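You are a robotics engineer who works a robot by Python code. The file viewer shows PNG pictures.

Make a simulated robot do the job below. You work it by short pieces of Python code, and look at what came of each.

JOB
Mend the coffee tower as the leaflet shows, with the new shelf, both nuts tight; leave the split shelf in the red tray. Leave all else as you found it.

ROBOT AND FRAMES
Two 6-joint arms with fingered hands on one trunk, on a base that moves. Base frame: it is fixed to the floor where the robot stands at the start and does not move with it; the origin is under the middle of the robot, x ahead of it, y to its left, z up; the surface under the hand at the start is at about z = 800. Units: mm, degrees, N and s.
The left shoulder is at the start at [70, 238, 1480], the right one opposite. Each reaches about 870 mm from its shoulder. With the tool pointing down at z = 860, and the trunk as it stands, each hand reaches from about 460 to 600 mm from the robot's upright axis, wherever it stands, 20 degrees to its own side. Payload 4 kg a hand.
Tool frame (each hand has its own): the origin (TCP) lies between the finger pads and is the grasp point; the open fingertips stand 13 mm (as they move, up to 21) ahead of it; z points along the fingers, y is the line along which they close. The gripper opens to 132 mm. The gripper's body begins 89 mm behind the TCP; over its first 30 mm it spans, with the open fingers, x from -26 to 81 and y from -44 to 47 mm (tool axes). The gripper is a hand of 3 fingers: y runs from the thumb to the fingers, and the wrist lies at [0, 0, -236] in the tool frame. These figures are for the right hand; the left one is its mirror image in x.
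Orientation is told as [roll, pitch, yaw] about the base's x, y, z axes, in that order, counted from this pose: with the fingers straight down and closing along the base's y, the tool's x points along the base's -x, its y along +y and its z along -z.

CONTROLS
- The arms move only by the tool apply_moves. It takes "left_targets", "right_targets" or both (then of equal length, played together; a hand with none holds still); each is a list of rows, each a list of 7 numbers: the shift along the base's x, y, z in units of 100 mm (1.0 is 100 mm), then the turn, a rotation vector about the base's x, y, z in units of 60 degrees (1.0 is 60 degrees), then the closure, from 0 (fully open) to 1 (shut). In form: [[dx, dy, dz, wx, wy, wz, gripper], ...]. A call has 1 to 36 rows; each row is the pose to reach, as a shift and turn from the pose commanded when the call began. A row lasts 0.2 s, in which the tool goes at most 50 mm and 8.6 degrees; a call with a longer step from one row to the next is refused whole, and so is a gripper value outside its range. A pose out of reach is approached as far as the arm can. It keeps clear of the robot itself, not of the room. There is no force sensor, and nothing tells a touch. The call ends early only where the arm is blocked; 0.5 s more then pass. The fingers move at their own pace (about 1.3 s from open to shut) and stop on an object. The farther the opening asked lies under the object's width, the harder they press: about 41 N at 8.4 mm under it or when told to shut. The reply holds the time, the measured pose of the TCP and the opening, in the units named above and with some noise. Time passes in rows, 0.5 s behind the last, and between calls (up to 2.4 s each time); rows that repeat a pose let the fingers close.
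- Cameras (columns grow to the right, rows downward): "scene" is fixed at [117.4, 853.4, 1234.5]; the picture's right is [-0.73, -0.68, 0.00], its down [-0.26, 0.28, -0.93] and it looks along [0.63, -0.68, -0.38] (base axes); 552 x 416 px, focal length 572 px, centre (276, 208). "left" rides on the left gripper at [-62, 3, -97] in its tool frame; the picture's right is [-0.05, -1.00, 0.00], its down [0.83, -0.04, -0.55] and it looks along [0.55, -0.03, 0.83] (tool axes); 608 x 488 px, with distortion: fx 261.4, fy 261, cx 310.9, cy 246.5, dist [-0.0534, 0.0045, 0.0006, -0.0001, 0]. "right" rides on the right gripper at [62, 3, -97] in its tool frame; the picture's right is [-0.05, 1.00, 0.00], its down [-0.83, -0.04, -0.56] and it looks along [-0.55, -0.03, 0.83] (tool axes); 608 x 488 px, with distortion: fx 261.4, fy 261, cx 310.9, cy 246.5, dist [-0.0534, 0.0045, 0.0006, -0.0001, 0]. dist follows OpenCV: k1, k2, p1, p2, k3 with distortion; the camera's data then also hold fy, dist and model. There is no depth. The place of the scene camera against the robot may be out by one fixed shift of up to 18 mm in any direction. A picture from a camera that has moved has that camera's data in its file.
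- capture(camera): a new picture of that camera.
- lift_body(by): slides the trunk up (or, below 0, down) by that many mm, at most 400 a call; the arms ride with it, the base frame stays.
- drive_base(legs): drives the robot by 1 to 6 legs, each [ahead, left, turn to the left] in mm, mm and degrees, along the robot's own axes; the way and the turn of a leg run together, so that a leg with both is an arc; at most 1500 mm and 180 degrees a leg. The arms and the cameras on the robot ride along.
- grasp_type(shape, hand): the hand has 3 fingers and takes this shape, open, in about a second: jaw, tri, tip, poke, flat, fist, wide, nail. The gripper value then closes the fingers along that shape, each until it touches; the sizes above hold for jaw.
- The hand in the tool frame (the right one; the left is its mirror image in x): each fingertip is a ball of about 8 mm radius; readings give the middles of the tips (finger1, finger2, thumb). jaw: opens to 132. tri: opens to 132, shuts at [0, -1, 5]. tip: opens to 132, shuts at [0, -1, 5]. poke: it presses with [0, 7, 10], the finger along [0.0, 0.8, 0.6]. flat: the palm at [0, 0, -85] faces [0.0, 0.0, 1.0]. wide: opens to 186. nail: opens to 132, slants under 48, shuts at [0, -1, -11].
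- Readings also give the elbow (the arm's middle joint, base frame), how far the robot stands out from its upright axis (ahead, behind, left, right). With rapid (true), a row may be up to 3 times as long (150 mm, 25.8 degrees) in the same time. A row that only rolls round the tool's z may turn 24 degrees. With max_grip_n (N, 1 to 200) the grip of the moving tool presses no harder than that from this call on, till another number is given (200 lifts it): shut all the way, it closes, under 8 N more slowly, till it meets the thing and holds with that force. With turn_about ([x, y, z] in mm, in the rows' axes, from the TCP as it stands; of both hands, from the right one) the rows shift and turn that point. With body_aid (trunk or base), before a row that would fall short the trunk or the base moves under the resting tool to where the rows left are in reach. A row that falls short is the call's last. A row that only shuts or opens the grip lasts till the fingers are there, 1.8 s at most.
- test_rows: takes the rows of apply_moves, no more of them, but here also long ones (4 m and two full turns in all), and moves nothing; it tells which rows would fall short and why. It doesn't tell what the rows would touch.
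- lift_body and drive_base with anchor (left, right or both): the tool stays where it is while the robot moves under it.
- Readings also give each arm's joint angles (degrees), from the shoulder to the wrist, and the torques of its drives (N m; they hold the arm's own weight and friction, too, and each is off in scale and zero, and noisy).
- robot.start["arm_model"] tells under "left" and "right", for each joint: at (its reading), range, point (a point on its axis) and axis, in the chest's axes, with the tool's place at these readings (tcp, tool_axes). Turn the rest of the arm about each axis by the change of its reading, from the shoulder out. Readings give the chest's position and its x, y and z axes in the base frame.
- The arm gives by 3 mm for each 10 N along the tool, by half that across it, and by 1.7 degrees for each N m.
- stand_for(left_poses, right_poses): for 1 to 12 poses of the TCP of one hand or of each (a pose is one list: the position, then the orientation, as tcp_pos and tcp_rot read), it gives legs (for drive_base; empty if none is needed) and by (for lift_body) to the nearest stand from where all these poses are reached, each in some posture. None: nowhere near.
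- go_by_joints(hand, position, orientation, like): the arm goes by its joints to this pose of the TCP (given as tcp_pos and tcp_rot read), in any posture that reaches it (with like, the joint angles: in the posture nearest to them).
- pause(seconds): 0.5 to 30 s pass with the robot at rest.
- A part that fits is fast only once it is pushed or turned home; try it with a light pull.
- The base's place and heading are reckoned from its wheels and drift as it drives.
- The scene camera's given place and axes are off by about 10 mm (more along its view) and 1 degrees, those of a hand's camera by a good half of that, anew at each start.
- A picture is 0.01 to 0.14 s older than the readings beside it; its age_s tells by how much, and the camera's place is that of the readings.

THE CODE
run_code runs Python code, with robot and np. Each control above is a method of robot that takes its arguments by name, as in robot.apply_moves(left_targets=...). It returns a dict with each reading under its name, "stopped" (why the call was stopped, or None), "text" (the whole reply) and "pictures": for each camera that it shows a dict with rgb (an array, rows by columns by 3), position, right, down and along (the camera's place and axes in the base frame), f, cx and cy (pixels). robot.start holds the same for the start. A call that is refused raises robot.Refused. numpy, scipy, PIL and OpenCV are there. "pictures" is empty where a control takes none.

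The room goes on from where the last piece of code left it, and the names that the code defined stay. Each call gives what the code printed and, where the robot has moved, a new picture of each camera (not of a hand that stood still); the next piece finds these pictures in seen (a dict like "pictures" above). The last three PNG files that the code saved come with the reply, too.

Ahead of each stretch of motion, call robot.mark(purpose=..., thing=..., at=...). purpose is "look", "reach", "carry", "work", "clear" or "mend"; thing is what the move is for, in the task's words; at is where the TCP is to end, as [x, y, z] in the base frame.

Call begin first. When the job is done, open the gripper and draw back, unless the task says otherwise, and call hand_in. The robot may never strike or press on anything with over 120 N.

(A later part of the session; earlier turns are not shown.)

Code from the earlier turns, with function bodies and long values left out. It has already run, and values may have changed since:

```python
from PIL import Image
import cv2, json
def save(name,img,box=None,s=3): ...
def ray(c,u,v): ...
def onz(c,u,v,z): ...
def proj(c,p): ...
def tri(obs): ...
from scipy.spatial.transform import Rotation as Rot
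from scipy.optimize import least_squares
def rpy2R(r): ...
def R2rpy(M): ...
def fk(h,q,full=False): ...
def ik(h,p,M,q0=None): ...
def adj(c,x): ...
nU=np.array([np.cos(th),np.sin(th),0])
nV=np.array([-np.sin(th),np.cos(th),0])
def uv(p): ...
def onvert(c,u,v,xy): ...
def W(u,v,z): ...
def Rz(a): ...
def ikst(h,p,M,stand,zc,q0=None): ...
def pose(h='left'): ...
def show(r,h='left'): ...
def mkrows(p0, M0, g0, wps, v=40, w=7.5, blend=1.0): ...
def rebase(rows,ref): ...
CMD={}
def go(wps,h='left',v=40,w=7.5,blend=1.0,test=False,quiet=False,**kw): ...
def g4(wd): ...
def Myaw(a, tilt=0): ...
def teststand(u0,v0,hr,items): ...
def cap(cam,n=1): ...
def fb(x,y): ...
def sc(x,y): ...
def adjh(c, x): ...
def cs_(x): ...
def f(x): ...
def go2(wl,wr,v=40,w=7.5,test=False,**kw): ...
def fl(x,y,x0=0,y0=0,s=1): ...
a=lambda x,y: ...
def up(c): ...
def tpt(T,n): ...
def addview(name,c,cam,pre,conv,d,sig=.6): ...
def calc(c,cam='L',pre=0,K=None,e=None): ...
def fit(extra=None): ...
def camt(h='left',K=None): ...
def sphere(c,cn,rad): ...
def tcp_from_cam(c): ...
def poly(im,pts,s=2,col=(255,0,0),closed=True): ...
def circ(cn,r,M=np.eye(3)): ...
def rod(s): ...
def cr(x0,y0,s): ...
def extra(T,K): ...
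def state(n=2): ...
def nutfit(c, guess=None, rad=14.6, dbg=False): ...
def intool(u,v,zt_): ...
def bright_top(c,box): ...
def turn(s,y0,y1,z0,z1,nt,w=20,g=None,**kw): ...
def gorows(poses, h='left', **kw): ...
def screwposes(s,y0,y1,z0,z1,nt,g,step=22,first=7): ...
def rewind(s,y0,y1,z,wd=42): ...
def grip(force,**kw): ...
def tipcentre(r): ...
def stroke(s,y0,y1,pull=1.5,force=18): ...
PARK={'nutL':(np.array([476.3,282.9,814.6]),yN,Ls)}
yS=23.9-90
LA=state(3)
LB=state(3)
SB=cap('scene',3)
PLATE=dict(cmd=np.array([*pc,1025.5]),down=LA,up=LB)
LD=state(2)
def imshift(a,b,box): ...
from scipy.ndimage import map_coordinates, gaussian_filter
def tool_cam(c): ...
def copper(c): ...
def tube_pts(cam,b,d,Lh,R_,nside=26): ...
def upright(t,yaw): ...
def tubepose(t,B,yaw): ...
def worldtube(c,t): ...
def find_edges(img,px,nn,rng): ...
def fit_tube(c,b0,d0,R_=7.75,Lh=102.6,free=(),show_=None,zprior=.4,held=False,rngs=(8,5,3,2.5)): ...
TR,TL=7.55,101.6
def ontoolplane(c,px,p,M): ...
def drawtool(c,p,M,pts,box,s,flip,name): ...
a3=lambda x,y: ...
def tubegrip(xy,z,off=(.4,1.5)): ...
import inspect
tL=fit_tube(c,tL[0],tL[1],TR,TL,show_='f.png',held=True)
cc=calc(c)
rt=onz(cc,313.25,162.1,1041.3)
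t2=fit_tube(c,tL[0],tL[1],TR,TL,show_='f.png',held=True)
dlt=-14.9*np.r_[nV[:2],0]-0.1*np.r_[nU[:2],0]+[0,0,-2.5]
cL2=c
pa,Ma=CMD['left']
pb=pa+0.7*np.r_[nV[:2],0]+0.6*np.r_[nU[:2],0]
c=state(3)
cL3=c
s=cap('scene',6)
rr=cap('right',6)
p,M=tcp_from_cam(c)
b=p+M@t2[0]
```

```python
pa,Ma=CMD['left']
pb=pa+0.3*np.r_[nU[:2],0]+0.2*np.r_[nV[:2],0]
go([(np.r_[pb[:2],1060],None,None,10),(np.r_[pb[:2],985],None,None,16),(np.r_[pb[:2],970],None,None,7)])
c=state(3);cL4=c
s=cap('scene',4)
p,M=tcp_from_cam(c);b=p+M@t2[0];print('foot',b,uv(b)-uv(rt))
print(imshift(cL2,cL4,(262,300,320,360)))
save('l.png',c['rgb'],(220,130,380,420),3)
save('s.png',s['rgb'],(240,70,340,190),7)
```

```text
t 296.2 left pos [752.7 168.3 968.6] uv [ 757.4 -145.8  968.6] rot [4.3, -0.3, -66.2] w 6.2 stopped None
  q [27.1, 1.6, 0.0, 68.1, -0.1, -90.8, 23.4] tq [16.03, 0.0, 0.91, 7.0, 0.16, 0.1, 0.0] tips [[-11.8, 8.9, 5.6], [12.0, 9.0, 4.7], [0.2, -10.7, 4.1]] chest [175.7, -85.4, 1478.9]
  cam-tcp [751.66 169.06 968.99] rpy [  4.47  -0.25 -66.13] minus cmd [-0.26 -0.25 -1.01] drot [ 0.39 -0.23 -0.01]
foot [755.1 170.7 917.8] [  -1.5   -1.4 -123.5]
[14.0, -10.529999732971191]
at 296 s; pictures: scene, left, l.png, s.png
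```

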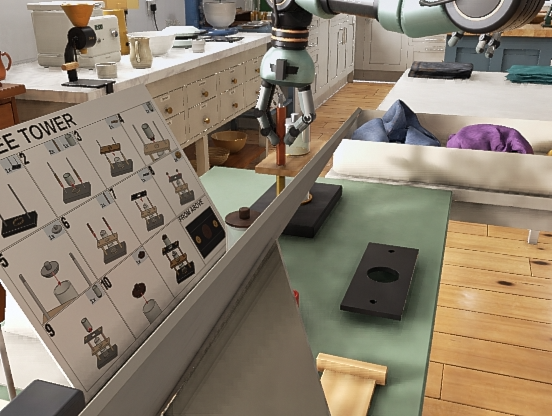

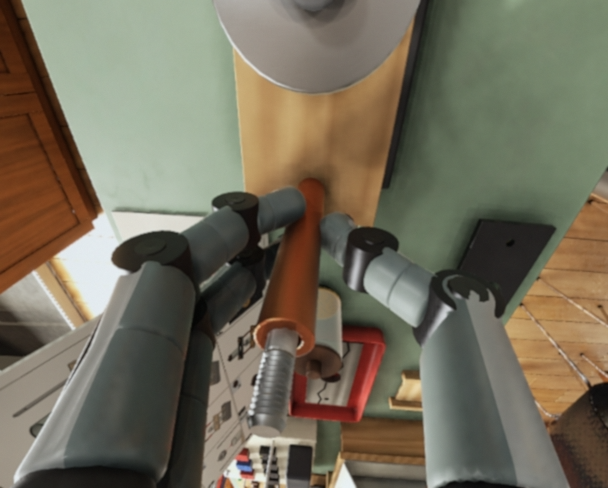

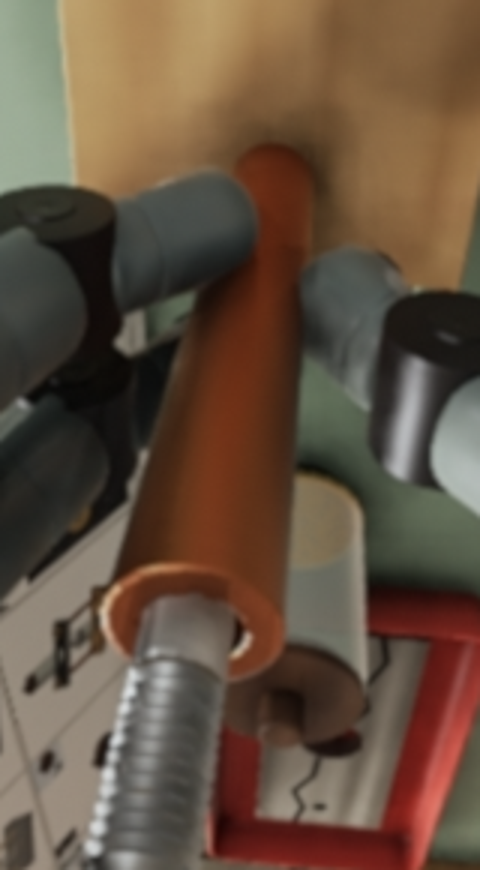

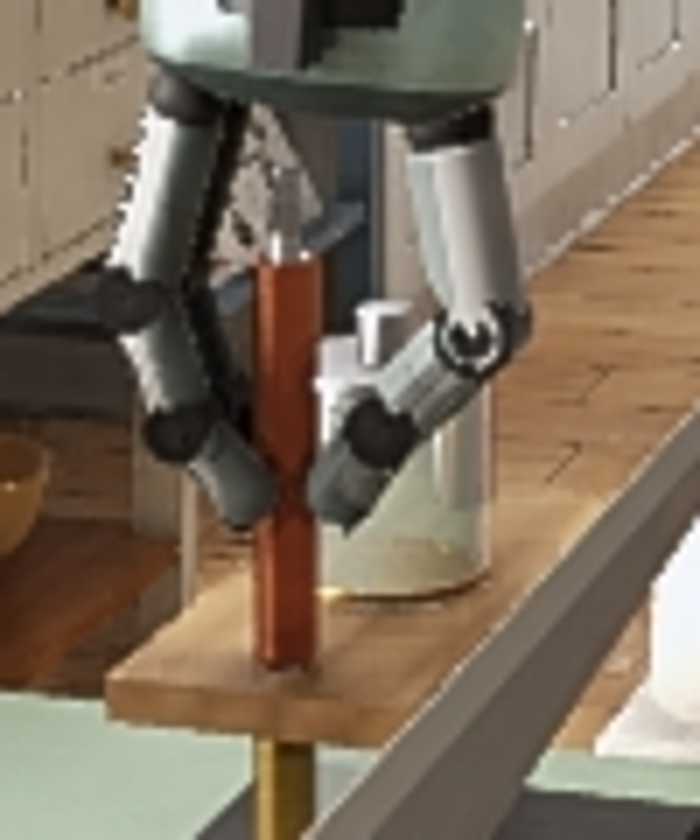

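```python
pa,Ma=CMD['left']
go([(np.r_[pa[:2],967.2],None,None,3)],blend=.3)
c=state(3);p,M=tcp_from_cam(c);print('foot',p+M@t2[0])
save('l.png',c['rgb'],(220,130,380,420),3)
print([type(x) for x in PARK['plate']],PARK['plate'][0],PLATE['cmd'],type(PLATE['down']),type(PLATE['up']))
for nm in ['LA','LB','LD']:
    print(nm,tcp_from_cam(globals()[nm])[0],R2rpy(tcp_from_cam(globals()[nm])[1]))
Image.fromarray(np.concatenate([np.concatenate([LA['rgb'],LB['rgb']],1),np.concatenate([LD['rgb'],PARK['plate'][-1]['rgb'] if isinstance(PARK['plate'][-1],dict) else LD['rgb']],1)],0)).save('t.png')
pp=np.array(PARK['plate'][0],float);MS=Myaw(yS)
p0,M0=CMD['left']
wp=[(p0,M0,g4(16)),(p0,M0,g4(40)),(np.r_[p0[:2],1070],M0,None,30),((715,195,1068),None,None),((600,225,980),MS,g4(100)),(pp+[8,0,75],MS,None),(pp+[0,0,40],MS,None)]
go(wp,test=True)
```

```text
t 296.9 left pos [752.3 169.6 967.3] uv [ 757.5 -144.4  967.3] rot [4.3, -0.3, -66.2] w 6.2 stopped None
  q [27.2, 1.6, 0.0, 67.5, 0.0, -90.4, 23.4] tq [15.11, 0.35, 1.0, 7.01, 0.09, 0.19, -0.01] tips [[-11.8, 8.9, 5.6], [12.0, 9.0, 4.7], [0.2, -10.7, 4.1]] chest [175.6, -85.5, 1478.9]
  cam-tcp [752.75 169.75 967.61] rpy [  4.41  -0.23 -66.13] minus cmd [0.83 0.44 0.41] drot [ 0.38 -0.17 -0.01]
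foot [756.1 171.4 916.4]
[<class 'numpy.ndarray'>, <class 'float'>, <class 'dict'>] [500.2 228.9 820. ] [ 785.8   99.8 1025.5] <class 'dict'> <class 'dict'>
LA [ 786.5  100.9 1025.1] [  0.1   0.2 -66.1]
LB [ 785.7   99.9 1052.5] [  0.2   0.3 -66. ]
LD [500.8 230.2 820.4] [  0.2   0.2 -66. ]
16 every row is in reach
left fingertips at the last pose, as now bent (base frame): [[515.0, 222.0, 855.0], [504.0, 244.0, 855.0], [491.0, 225.0, 856.0]]
at 297 s; pictures: scene, l.png, t.png
```

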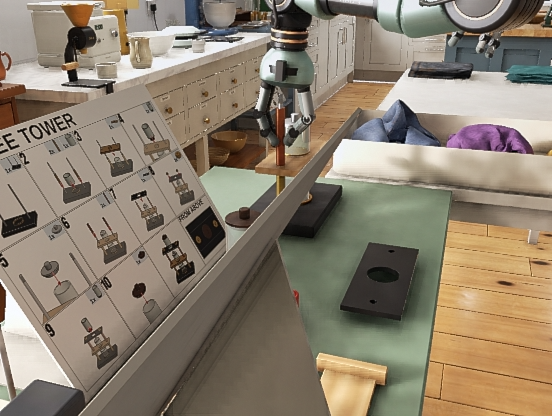

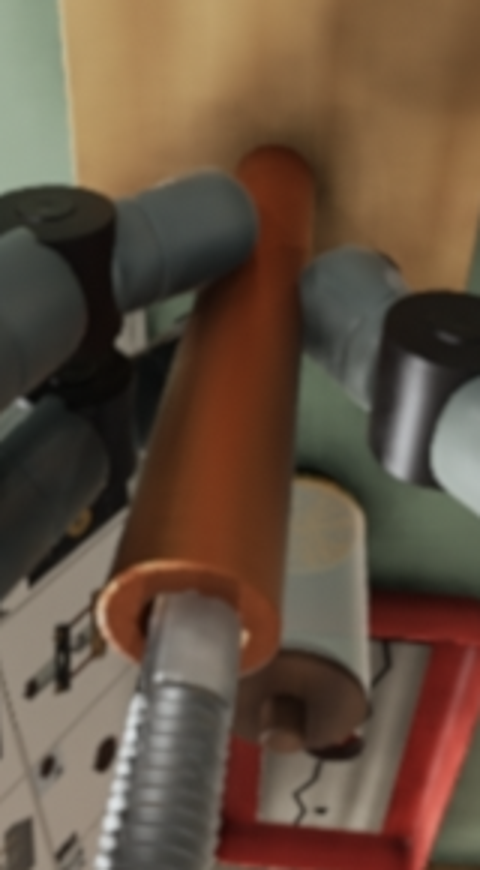

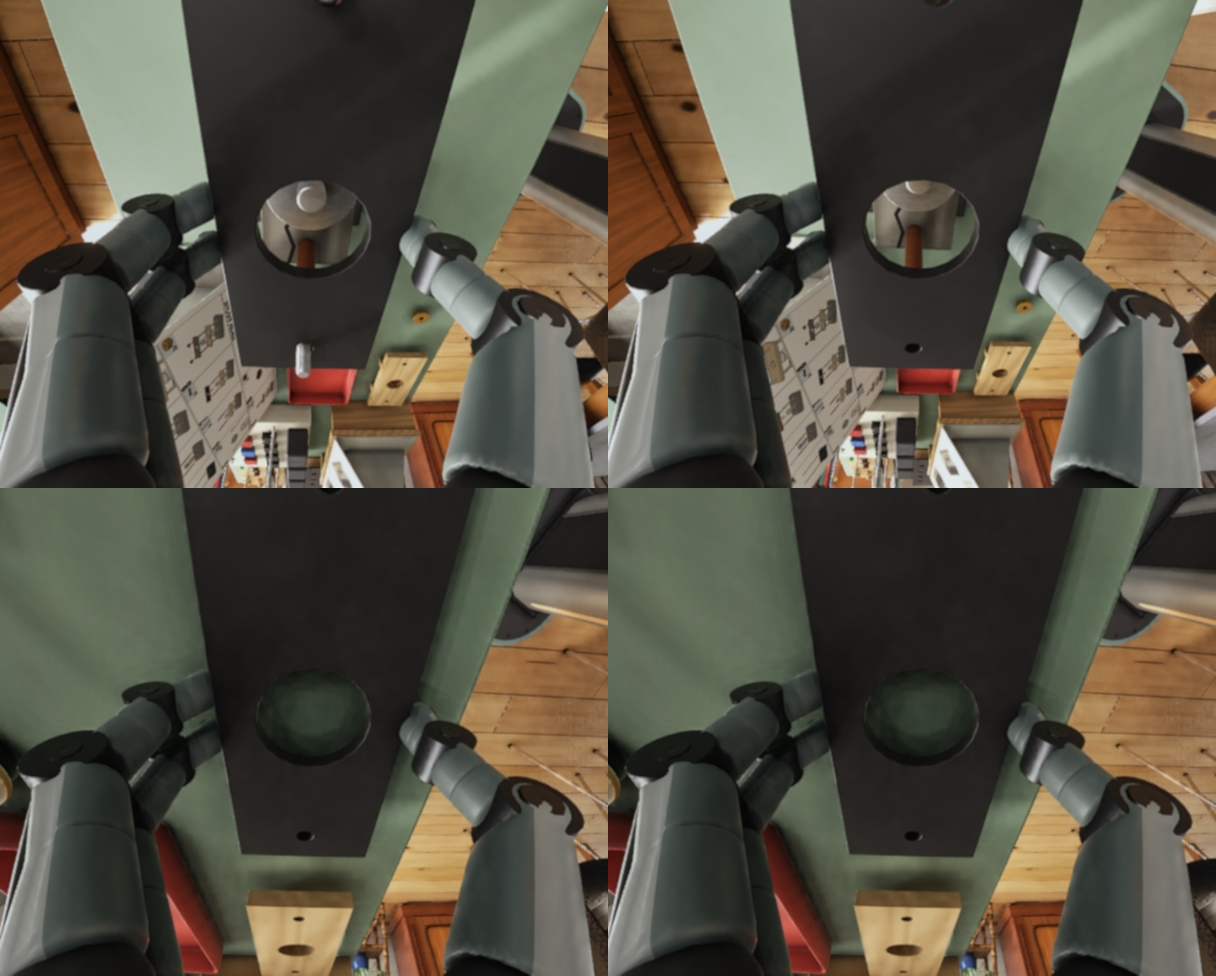

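```python
robot.mark(purpose="clear",thing="left copper spacer",at=[752,169,1070])
go([(p0,M0,g4(16))],quiet=True,blend=.3)
go([(p0,M0,g4(40)),(np.r_[p0[:2],1070],M0,None,30)],blend=.6,quiet=True)
robot.mark(purpose="reach",thing="top plate",at=pp.round().tolist())
go([((715,195,1068),None,None),((600,225,980),MS,g4(100)),(pp+[8,0,75],MS,None),(pp+[0,0,40],MS,None,25),(pp,MS,g4(98),14)])
c=state(3);cP0=c
print(imshift(LD,c,(245,170,385,290)),imshift(LD,c,(280,330,330,365)))
s=cap('scene',3);save('s.png',s['rgb'],(230,60,450,340),4)
```

```text
t 303.4 left pos [500.4 228.5 820.1] uv [550.   10.  820.1] rot [0.2, 0.1, -66.1] w 99.0 stopped None
  q [-13.0, 12.4, 0.0, 87.7, 12.4, -74.6, 23.6] tq [5.69, 3.32, 0.89, 6.35, 0.05, 0.05, -0.02] tips [[-11.5, 57.6, 5.2], [12.7, 56.9, 6.2], [-0.1, -57.9, 3.4]] chest [172.1, -85.4, 1478.7]
  cam-tcp [501.29 228.89 820.  ] rpy [  0.17   0.19 -66.33] minus cmd [ 1.1  -0.05  0.  ] drot [ 0.25 -0.08 -0.23]
[0.20000000298023224, 2.380000114440918] [0.3700000047683716, 2.299999952316284]
at 303 s; pictures: scene, left, s.png
```

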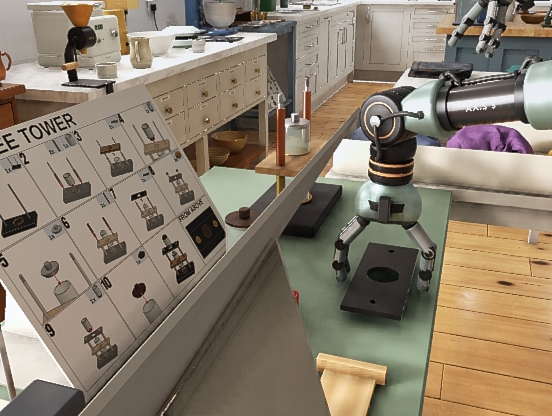

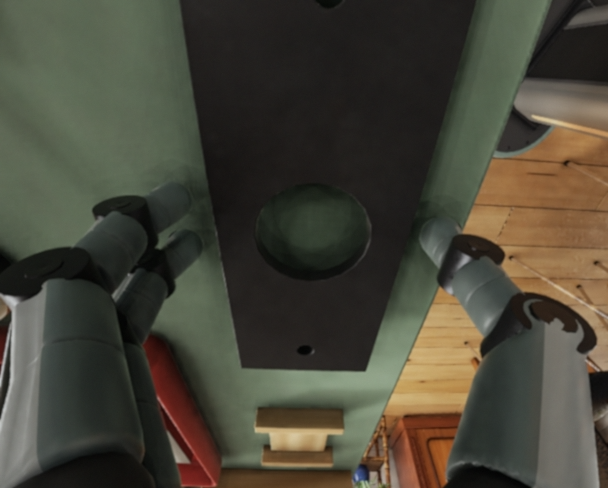

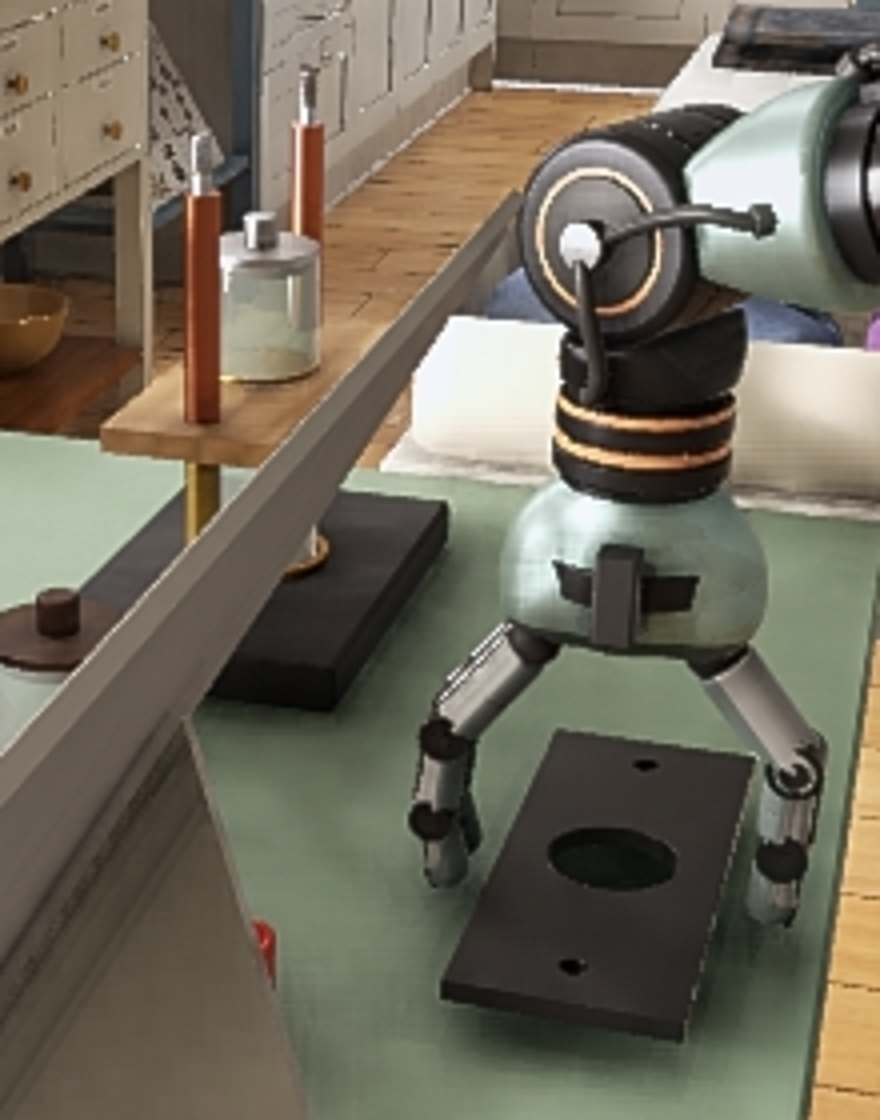

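```python
r=gorows([(pp,MS,g4(84)),(pp,MS,1.0)],max_grip_n=25);show(r)
c1=state(3)
print(imshift(LD,c1,(245,170,385,290)),imshift(LD,c1,(280,330,330,365)))
pc=np.array(PLATE['cmd'],float)
```

```text
t 305.1 left pos [500.3 228.7 820.2] uv [550.   10.2 820.2] rot [0.2, 0.1, -66.1] w 74.0 stopped None
  q [-13.0, 12.4, 0.0, 87.8, 12.4, -74.6, 23.6] tq [5.4, 3.37, 1.05, 6.34, 0.0, 0.08, -0.05] tips [[-11.3, 44.0, 4.8], [11.6, 44.1, 6.4], [-0.1, -47.3, 4.7]] chest [172.1, -85.4, 1478.7]
  cam-tcp [501.09 229.02 819.92] rpy [  0.18   0.21 -66.32] minus cmd [ 0.89  0.08 -0.08] drot [ 0.26 -0.08 -0.22]
[2.319999933242798, 3.0999999046325684] [1.9600000381469727, 3.200000047683716]
at 305 s; pictures: scene, left
```

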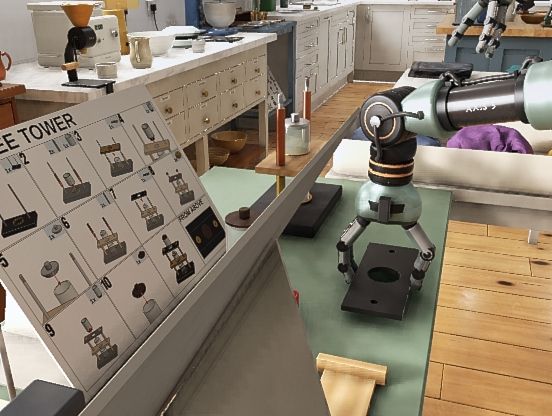

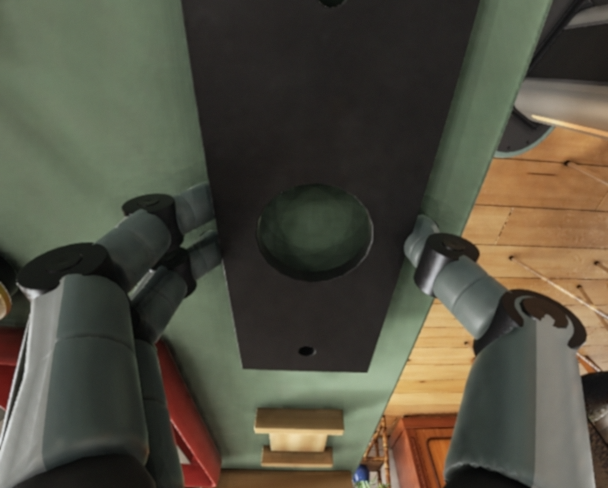

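```python
robot.mark(purpose="carry",thing="top plate",at=pc.round().tolist())
go([(pp+[0,0,10],None,None,6),(pp+[6,-2,48],None,None,20)])
c2=state(4)
print(imshift(c1,c2,(245,170,385,290)),imshift(c1,c2,(280,330,330,365)))
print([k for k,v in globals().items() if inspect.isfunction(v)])
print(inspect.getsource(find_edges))
```

```text
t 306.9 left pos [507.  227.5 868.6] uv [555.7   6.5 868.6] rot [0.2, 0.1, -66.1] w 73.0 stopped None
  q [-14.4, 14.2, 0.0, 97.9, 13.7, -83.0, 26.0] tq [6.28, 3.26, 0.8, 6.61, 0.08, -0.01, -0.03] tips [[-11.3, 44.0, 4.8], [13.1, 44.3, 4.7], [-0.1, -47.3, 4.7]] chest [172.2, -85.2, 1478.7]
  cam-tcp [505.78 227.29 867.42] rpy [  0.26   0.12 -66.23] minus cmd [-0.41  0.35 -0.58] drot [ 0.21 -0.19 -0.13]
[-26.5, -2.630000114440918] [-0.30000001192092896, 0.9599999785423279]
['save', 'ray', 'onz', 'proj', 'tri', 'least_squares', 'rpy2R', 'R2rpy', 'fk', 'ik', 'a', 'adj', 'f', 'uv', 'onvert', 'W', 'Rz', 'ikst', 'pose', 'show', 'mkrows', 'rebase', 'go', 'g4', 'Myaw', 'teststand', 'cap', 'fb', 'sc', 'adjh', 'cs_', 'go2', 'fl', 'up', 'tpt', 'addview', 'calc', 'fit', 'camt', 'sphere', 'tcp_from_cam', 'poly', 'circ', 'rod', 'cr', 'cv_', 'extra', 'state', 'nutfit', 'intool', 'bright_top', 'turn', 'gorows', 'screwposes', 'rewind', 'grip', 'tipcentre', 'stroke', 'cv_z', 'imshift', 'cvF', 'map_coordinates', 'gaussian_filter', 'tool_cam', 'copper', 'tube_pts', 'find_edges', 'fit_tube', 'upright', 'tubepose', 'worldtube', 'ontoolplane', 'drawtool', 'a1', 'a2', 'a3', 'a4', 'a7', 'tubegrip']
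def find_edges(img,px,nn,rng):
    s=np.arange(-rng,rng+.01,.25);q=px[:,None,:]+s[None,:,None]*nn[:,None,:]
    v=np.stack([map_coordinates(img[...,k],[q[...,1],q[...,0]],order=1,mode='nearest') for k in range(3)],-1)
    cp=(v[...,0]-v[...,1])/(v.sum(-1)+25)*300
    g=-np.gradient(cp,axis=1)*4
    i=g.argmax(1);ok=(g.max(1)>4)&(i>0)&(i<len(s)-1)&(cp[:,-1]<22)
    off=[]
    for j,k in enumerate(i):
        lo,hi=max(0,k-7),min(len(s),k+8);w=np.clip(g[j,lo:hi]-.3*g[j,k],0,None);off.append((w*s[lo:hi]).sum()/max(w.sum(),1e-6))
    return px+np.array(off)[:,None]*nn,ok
at 307 s; pictures: scene, left
```

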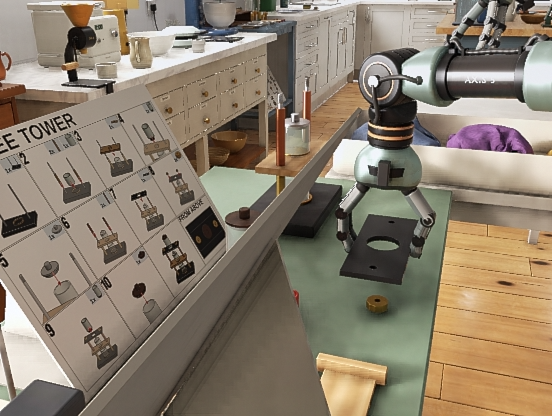

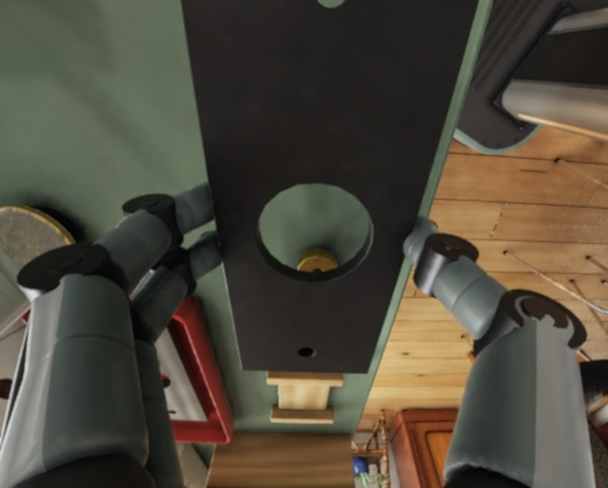

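```python
def lum_edges(img,px,nn,rng=4):
    g=gaussian_filter(img.astype(float).mean(2),.5)
    s=np.arange(-rng,rng+.01,.25);q=px[:,None,:]+s[None,:,None]*nn[:,None,:]
    v=map_coordinates(g,[q[...,1],q[...,0]],order=1,mode='nearest')
    gr=np.gradient(v,axis=1)*4;i=gr.argmax(1);ok=(gr.max(1)>5)&(i>1)&(i<len(s)-2)&(v[:,0]<60)
    off=[]
    for j,k in enumerate(i):
        lo,hi=max(0,k-7),min(len(s),k+8);w=np.clip(gr[j,lo:hi]-.3*gr[j,k],0,None);off.append((w*s[lo:hi]).sum()/max(w.sum(),1e-6))
    return px+np.array(off)[:,None]*nn,ok
def plate_pts(d):
    L,Wd,Rb,hs,rs,th=d
    P=[];N=[]
    for x in list(np.linspace(-76,-24,14))+list(np.linspace(45,96,8)):
        for sg in(1,-1): P.append([x,sg*Wd/2,0]);N.append([0,sg,0])
    for y in np.linspace(-37,37,20): P.append([L/2,y,0]);N.append([1,0,0])
    for a_ in np.radians(np.linspace(115,245,20)): P.append([Rb*np.cos(a_),Rb*np.sin(a_),0]);N.append([-np.cos(a_),-np.sin(a_),0])
    for a_ in np.radians(np.linspace(-60,60,14)): P.append([Rb*np.cos(a_),Rb*np.sin(a_),th]);N.append([-np.cos(a_),-np.sin(a_),0])
    return np.array(P,float),np.array(N,float)
def fit_plate(c,x0,d,freed=False,show_=None):
    cam=camt();x=np.r_[x0,d].astype(float)
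    def geo(x):
        P,N=plate_pts(x[6:]);R=Rot.from_rotvec(np.radians(x[3:6])).as_matrix();return P@R.T+x[:3],N@R.T,np.cross(N,[0,0,1])@R.T
    for rng in (7,5,3,3):
        P,N,T=geo(x);px=proj(cam,P);tt=proj(cam,P+T*.3)-px;tt/=np.linalg.norm(tt,axis=1)[:,None]
        nn=proj(cam,P+N*.3)-px;nn-=tt*(nn*tt).sum(1)[:,None];nn/=np.linalg.norm(nn,axis=1)[:,None]
        E,ok=lum_edges(c['rgb'],px,nn,rng)
        sd=np.array([2,.01,1,.01,.01,.5]) if freed else np.full(6,.005)
        def f_(y):
            r=((proj(cam,geo(y)[0])-E)*nn).sum(1)[ok]/.3
            return np.r_[np.sign(r)*np.sqrt(np.log1p(r*r)),(y[6:]-d)/sd]
        x=least_squares(f_,x).x
    res=((proj(cam,geo(x)[0])-E)*nn).sum(1)[ok]
    with np.printoptions(precision=2): print('plate',x[:3],'rot',x[3:6],'dims',x[6:],'inl',(abs(res)<.5).sum(),'/',ok.sum(),'/',len(ok))
    if show_:
        im=cv2.resize(c['rgb'],None,fx=3,fy=3,interpolation=cv2.INTER_CUBIC)
        for q in proj(cam,geo(x)[0]): cv2.circle(im,tuple(((q+.5)*3-.5).round().astype(int).tolist()),2,(0,255,255),-1)
        Image.fromarray(im[0:1200,480:1500]).save(show_)
    return x
d0=np.array([200,80,23.7,78.2,4.8,6.3])
x2=fit_plate(c2,[1,-1,0,0,0,0],d0,True,'f.png');dP=x2[6:]
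xB=fit_plate(LB,[0,0,0,0,0,0],dP,False,'g.png');xA=fit_plate(LA,[0,0,0,0,0,0],dP);xD=fit_plate(LD,[0,0,0,0,0,0],dP);x1=fit_plate(c1,[0,0,0,0,0,0],dP)
def plateworld(c,x):
    p,M=tcp_from_cam(c);R=Rot.from_rotvec(np.radians(x[3:6])).as_matrix();Mw=M@R;pw=p+M@x[:3]
    with np.printoptions(precision=2): print('  world',pw,R2rpy(Mw),'holes L,R',pw+Mw@[78.2,0,0],pw+Mw@[-78.2,0,0])
    return pw,Mw
for c_,x_ in((LA,xA),(LB,xB),(LD,xD),(c1,x1),(c2,x2)): plateworld(c_,x_)
```

```text
plate [ 0.08 -1.77 -0.8 ] rot [ 0.49 -0.21 -0.23] dims [203.55  80.    23.97  78.2    4.8    7.13] inl 94 / 97 / 98
plate [-0.52 -1.27  1.01] rot [-0.32 -0.5   0.06] dims [203.55  80.    23.97  78.2    4.8    7.13] inl 84 / 95 / 98
plate [-0.53 -1.25  0.89] rot [-0.35 -0.59  0.06] dims [203.55  80.    23.97  78.2    4.8    7.13] inl 79 / 92 / 98
plate [-0.86 -1.16  0.87] rot [-0.02 -0.49  0.08] dims [203.55  80.    23.97  78.2    4.8    7.13] inl 70 / 72 / 98
plate [-0.35 -1.87 -0.77] rot [ 0.42 -0.47 -0.17] dims [203.55  80.    23.97  78.2    4.8    7.13] inl 70 / 71 / 98
  world [ 785.55   99.9  1024.18] [  0.44  -0.42 -66.16] holes L,R [ 753.94  171.43 1023.61] [ 817.15   28.38 1024.76]
  world [ 784.77   98.96 1051.47] [  0.49  -0.23 -66.05] holes L,R [ 753.03  170.42 1051.16] [ 816.52   27.49 1051.78]
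  world [500.14 228.91 819.52] [  0.27  -0.3  -66.04] holes L,R [468.38 300.37 819.11] [531.9  157.45 819.93]
  world [499.52 227.95 820.68] [ -0.24  -0.26 -66.14] holes L,R [467.89 299.46 820.33] [531.14 156.43 821.03]
  world [504.13 226.65 868.21] [ -0.23  -0.09 -66.  ] holes L,R [472.32 298.09 868.09] [535.93 155.21 868.34]
at 307 s; pictures: f.png, g.png
```

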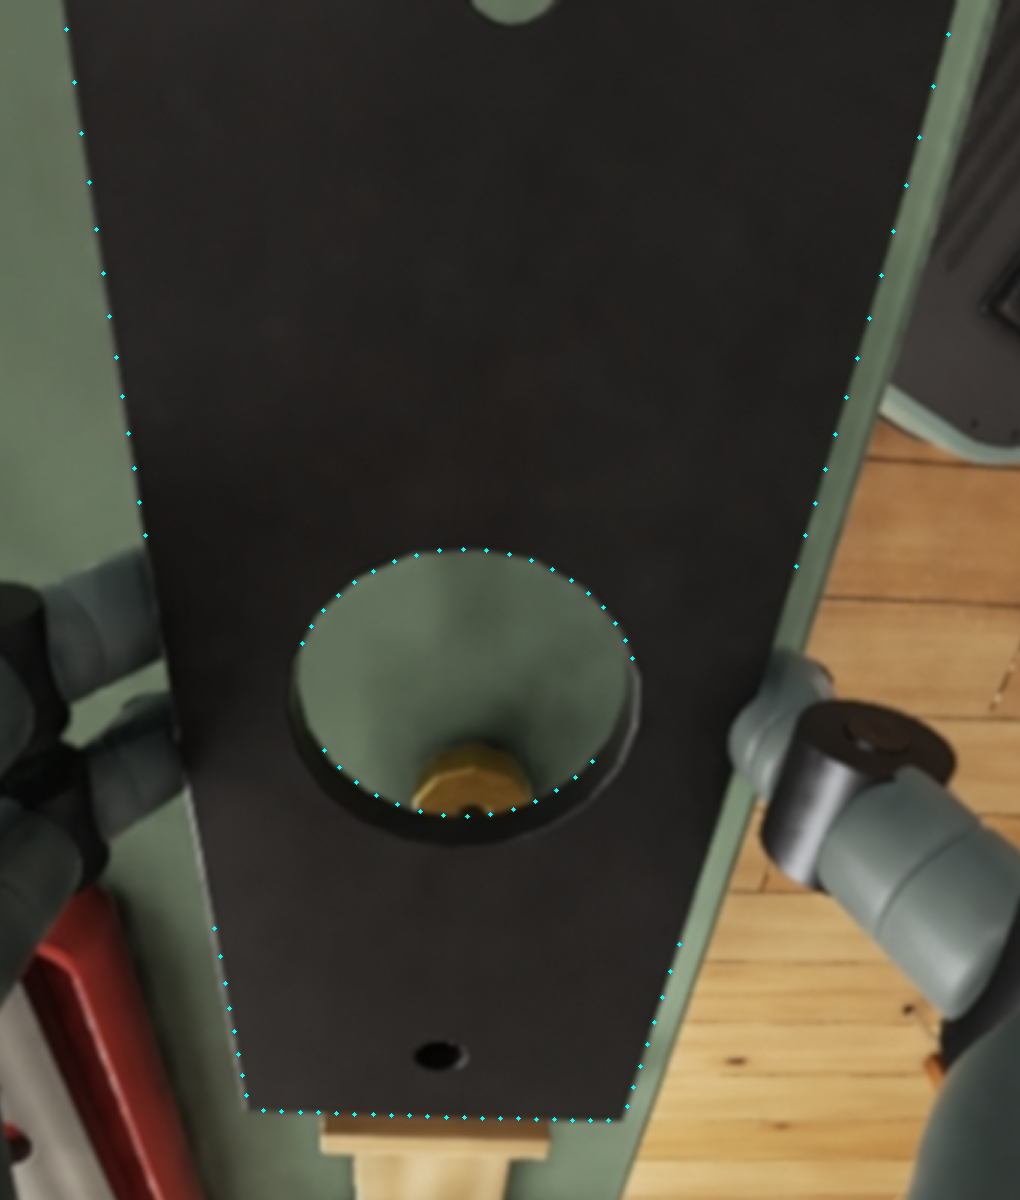

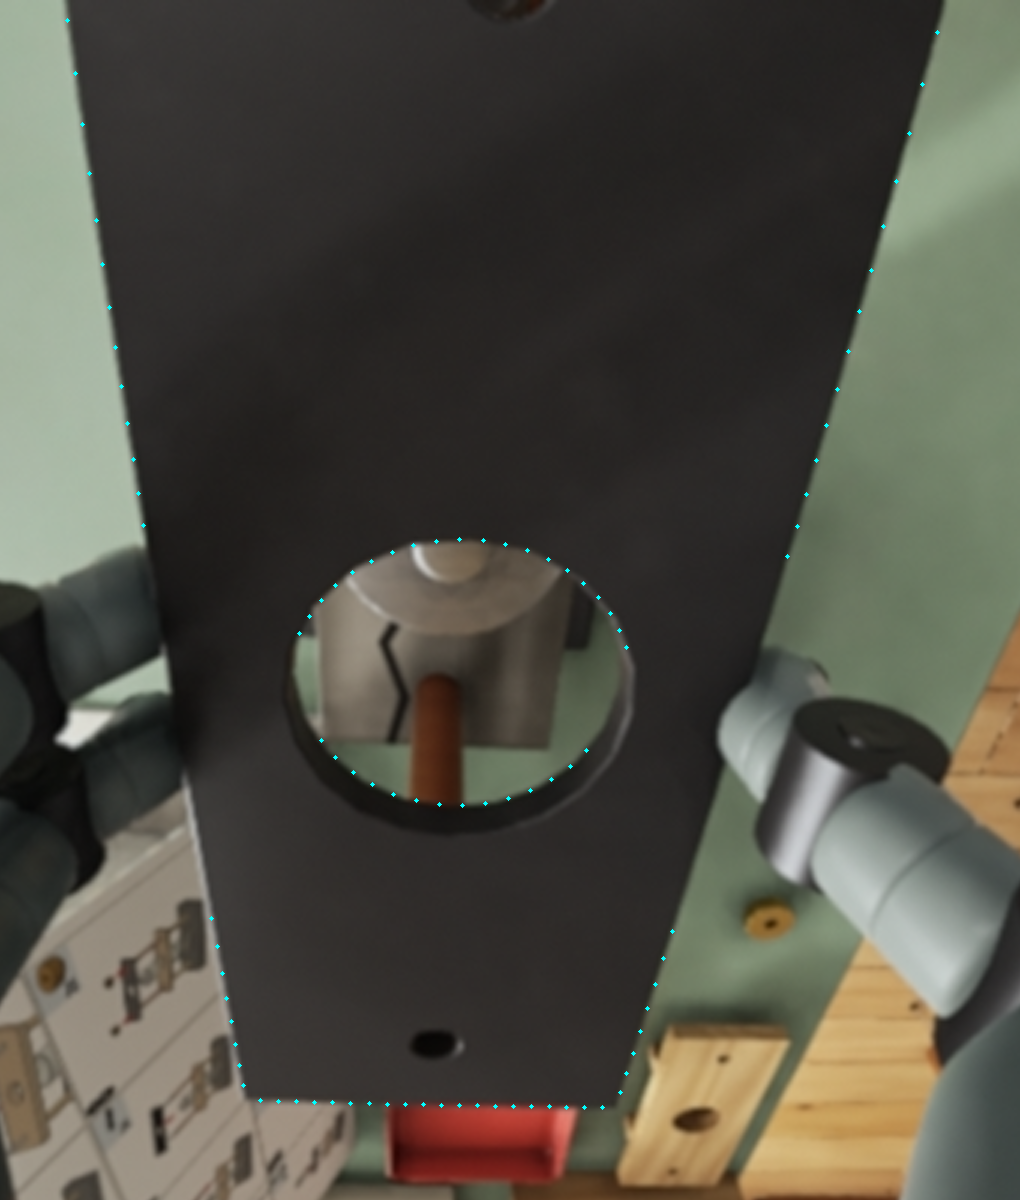

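```python
Mw=rpy2R([0.25,-0.2,-66.1]);Rp=Rot.from_rotvec(np.radians(x2[3:6])).as_matrix()
MP=Rot.from_rotvec(np.radians([-.2,.1,0])).as_matrix()@Mw@Rp.T
pP=np.array([785.2,99.4,1051.5])-MP@x2[:3]-[.4,.6,0];print(pP,R2rpy(MP))
wp=[((595,190,985),MP,None),((690,120,1062),None,None),(pP+[-12,0,10],None,None,30),(pP+[0,0,6],None,None,10),(pP,None,None,6)]
if go(wp,test=True):
    go(wp)
    c3=state(4);x3=fit_plate(c3,x2[:6],dP);plateworld(c3,x3)
    s3=cap('scene',6);r3=cap('right',4)
    Image.fromarray(np.concatenate([cv2.resize(k['rgb'][0:40,290:370],None,fx=12,fy=12,interpolation=cv2.INTER_CUBIC) for k in (LB,c3)],0)).save('a.png')
    Image.fromarray(np.concatenate([cv2.resize(k['rgb'][55:115,245:345],None,fx=10,fy=10,interpolation=cv2.INTER_CUBIC) for k in (SB,s3)],0)).save('b.png')
    save('r.png',up(r3),(140,110,280,200),8)
```

```text
[ 786.5   99.4 1050.7] [  0.6  -0.1 -66.3]
15 every row is in reach
left fingertips at the last pose, as now bent (base frame): [[832.0, 106.0, 1046.0], [823.0, 128.0, 1046.0], [744.0, 81.0, 1046.0]]
t 310.3 left pos [ 786.9   98.7 1049.4] uv [ 761.  -223.3 1049.4] rot [0.7, -0.1, -66.2] w 73.1 stopped None
  q [39.1, -6.0, 0.0, 63.0, -5.0, -101.4, 26.8] tq [17.35, -0.84, 0.84, 7.46, 0.11, -0.03, -0.05] tips [[-11.3, 44.0, 4.8], [13.1, 44.3, 4.7], [-0.1, -47.3, 4.7]] chest [175.6, -87.0, 1479.4]
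  cam-tcp [ 786.57   99.48 1051.8 ] rpy [  0.59   0.03 -66.23] minus cmd [0.11 0.04 1.09] drot [0.16 0.04 0.09]
plate [-0.06 -1.76 -0.71] rot [ 0.35 -0.17 -0.24] dims [203.55  80.    23.97  78.2    4.8    7.13] inl 83 / 92 / 98
  world [ 784.98   98.71 1052.49] [  0.24  -0.14 -65.99] holes L,R [ 753.16  170.14 1052.29] [ 816.8    27.27 1052.69]
at 310 s; pictures: scene, left, a.png, b.png, r.png
```

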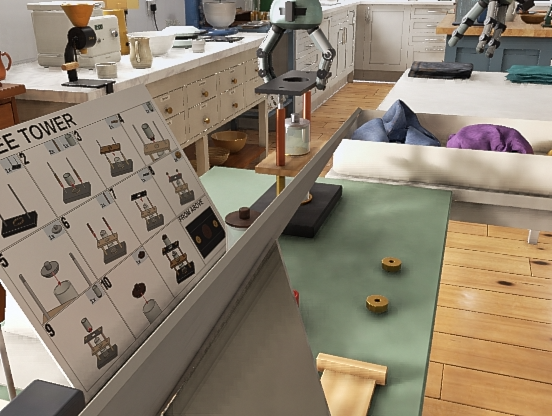

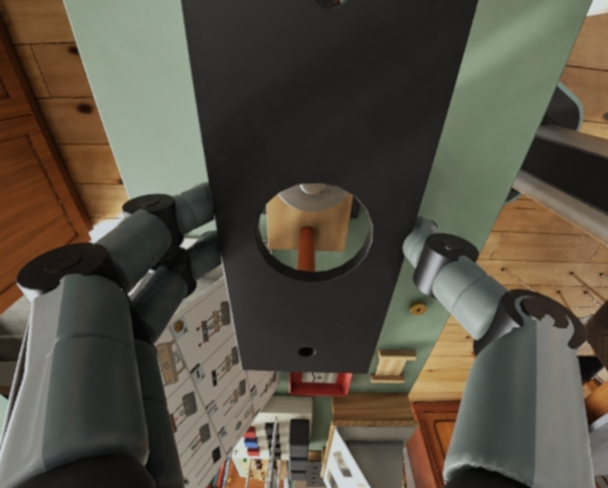

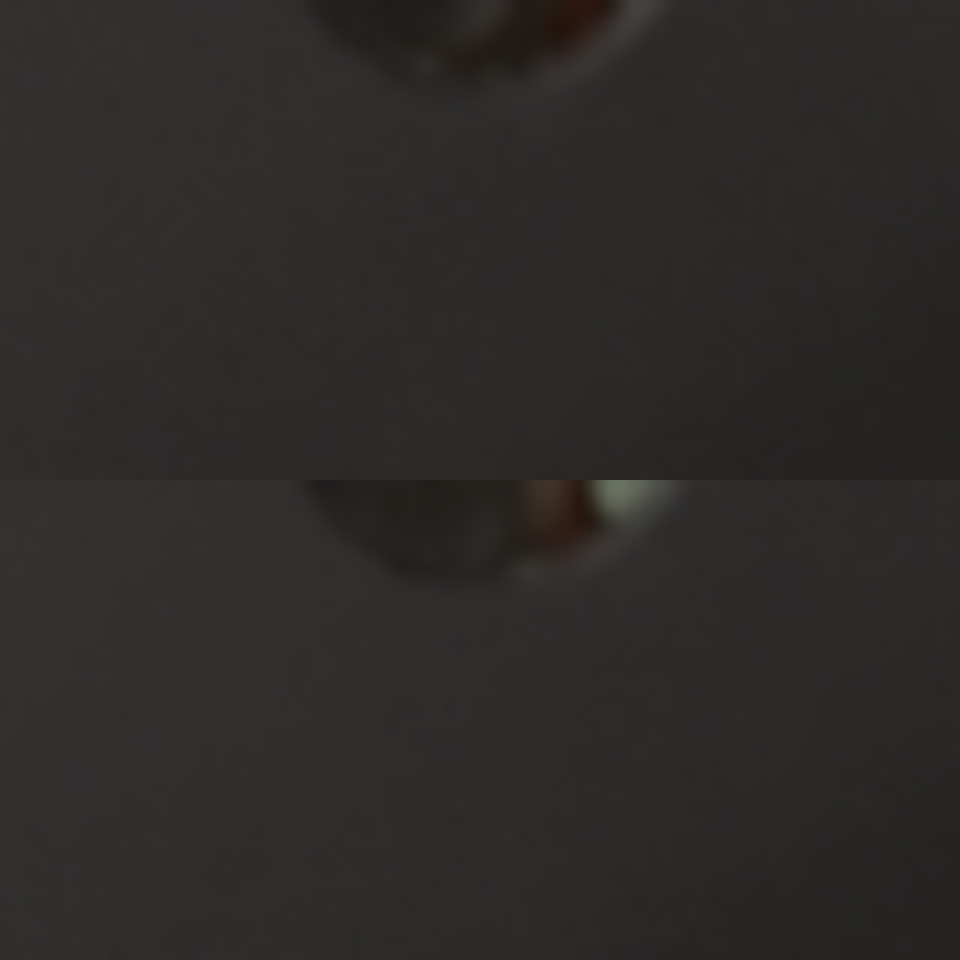

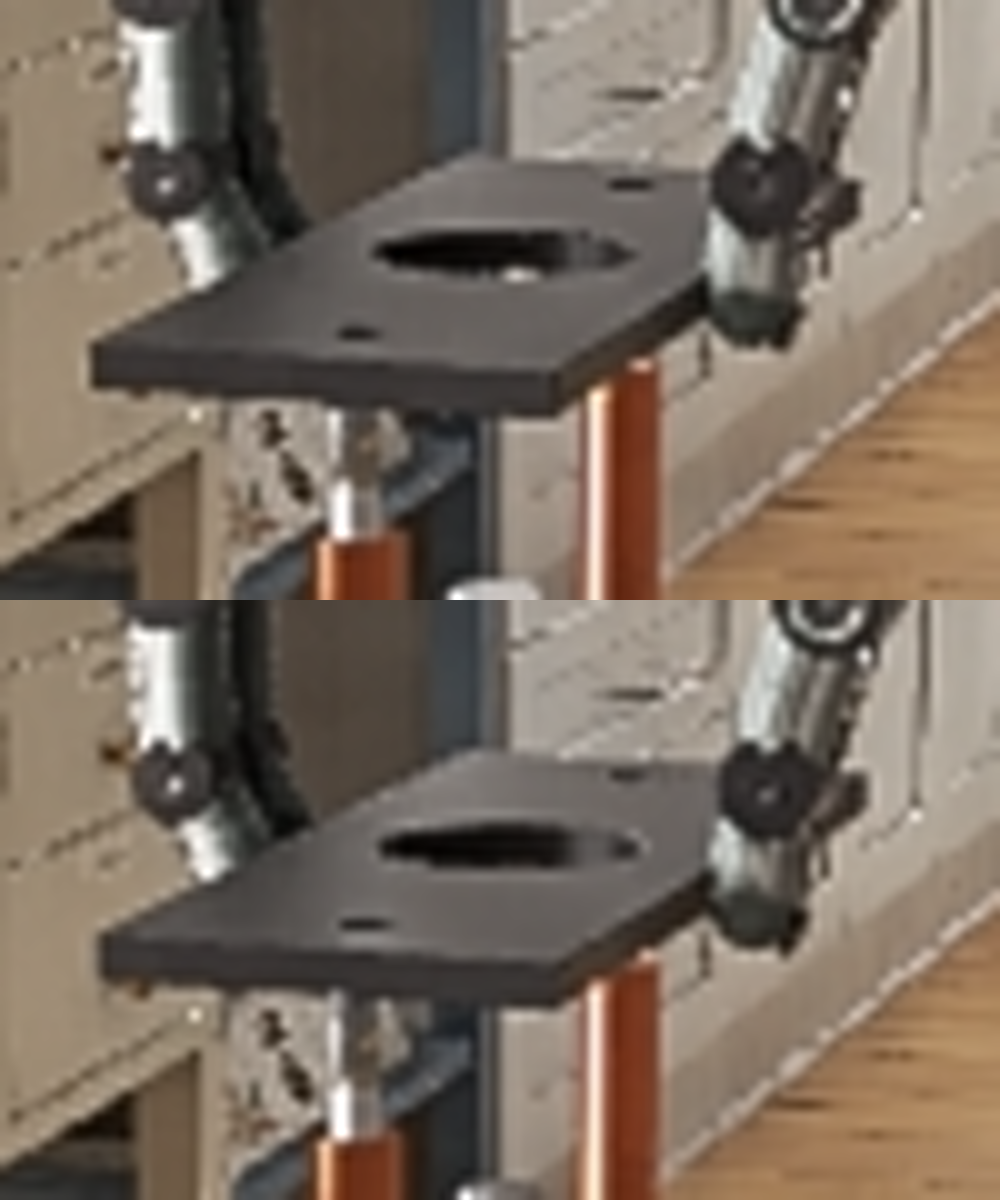

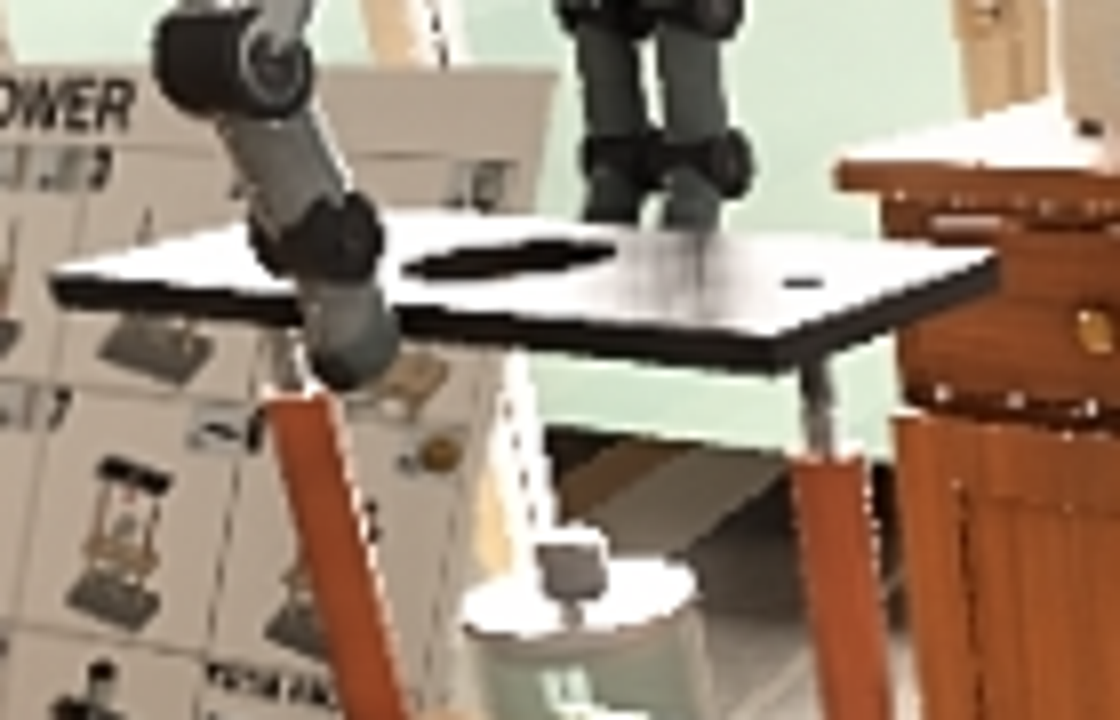

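```python
def br(k,box,s,g=2.2):
    x0,y0,x1,y1=box;im=k['rgb'][y0:y1,x0:x1].astype(float);im=255*np.clip(im/110,0,1)**(1/1.3)
    return cv2.resize(im.astype(np.uint8),None,fx=s,fy=s,interpolation=cv2.INTER_CUBIC)
c3=cap('left',10)
ims=[]
for k,x_ in((LA,xA),(LB,xB),(c3,x3)):
    im=br(k,(305,0,355,16),18);R=Rot.from_rotvec(np.radians(x_[3:6])).as_matrix()
    p,M=tcp_from_cam(k);ztop=(p+M@x_[:3])[2]-1041.3
    for rad,dz,col in((4.8,0,(0,255,255)),(4,ztop,(255,0,255))):
        a_=np.linspace(0,2*np.pi,60);P=np.stack([-78.2+rad*np.cos(a_),rad*np.sin(a_),a_*0+dz],1)@R.T+x_[:3]
        for q in proj(camt(),P): cv2.circle(im,tuple(((q-[305,0]+.5)*18-.5).round().astype(int).tolist()),2,col,-1)
    ims.append(im)
Image.fromarray(np.concatenate(ims,0)).save('a.png')
ims=[]
for k,x_ in((LA,xA),(LB,xB),(c3,x3)):
    im=cv2.resize(k['rgb'][215:285,280:335],None,fx=8,fy=8,interpolation=cv2.INTER_CUBIC);R=Rot.from_rotvec(np.radians(x_[3:6])).as_matrix()
    pw,Mw_=plateworld(k,x_);h=pw+Mw_@[78.2,0,0];cc=calc(k)
    for z in np.linspace(916,1010,25):
        for sg in(1,-1):
            q=proj(cc,np.r_[h[:2]+sg*7.55*nU[:2],z])[0];cv2.circle(im,tuple(((q-[280,215]+.5)*8-.5).round().astype(int).tolist()),2,(0,255,255),-1)
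    ims.append(im)
Image.fromarray(np.concatenate(ims,1)).save('b.png')
```

```text
world [ 785.55   99.9  1024.18] [  0.44  -0.42 -66.16] holes L,R [ 753.94  171.43 1023.61] [ 817.15   28.38 1024.76]
  world [ 784.77   98.96 1051.47] [  0.49  -0.23 -66.05] holes L,R [ 753.03  170.42 1051.16] [ 816.52   27.49 1051.78]
  world [ 784.98   98.71 1052.49] [  0.24  -0.14 -65.99] holes L,R [ 753.16  170.14 1052.29] [ 816.8    27.27 1052.69]
at 310 s; pictures: a.png, b.png
```

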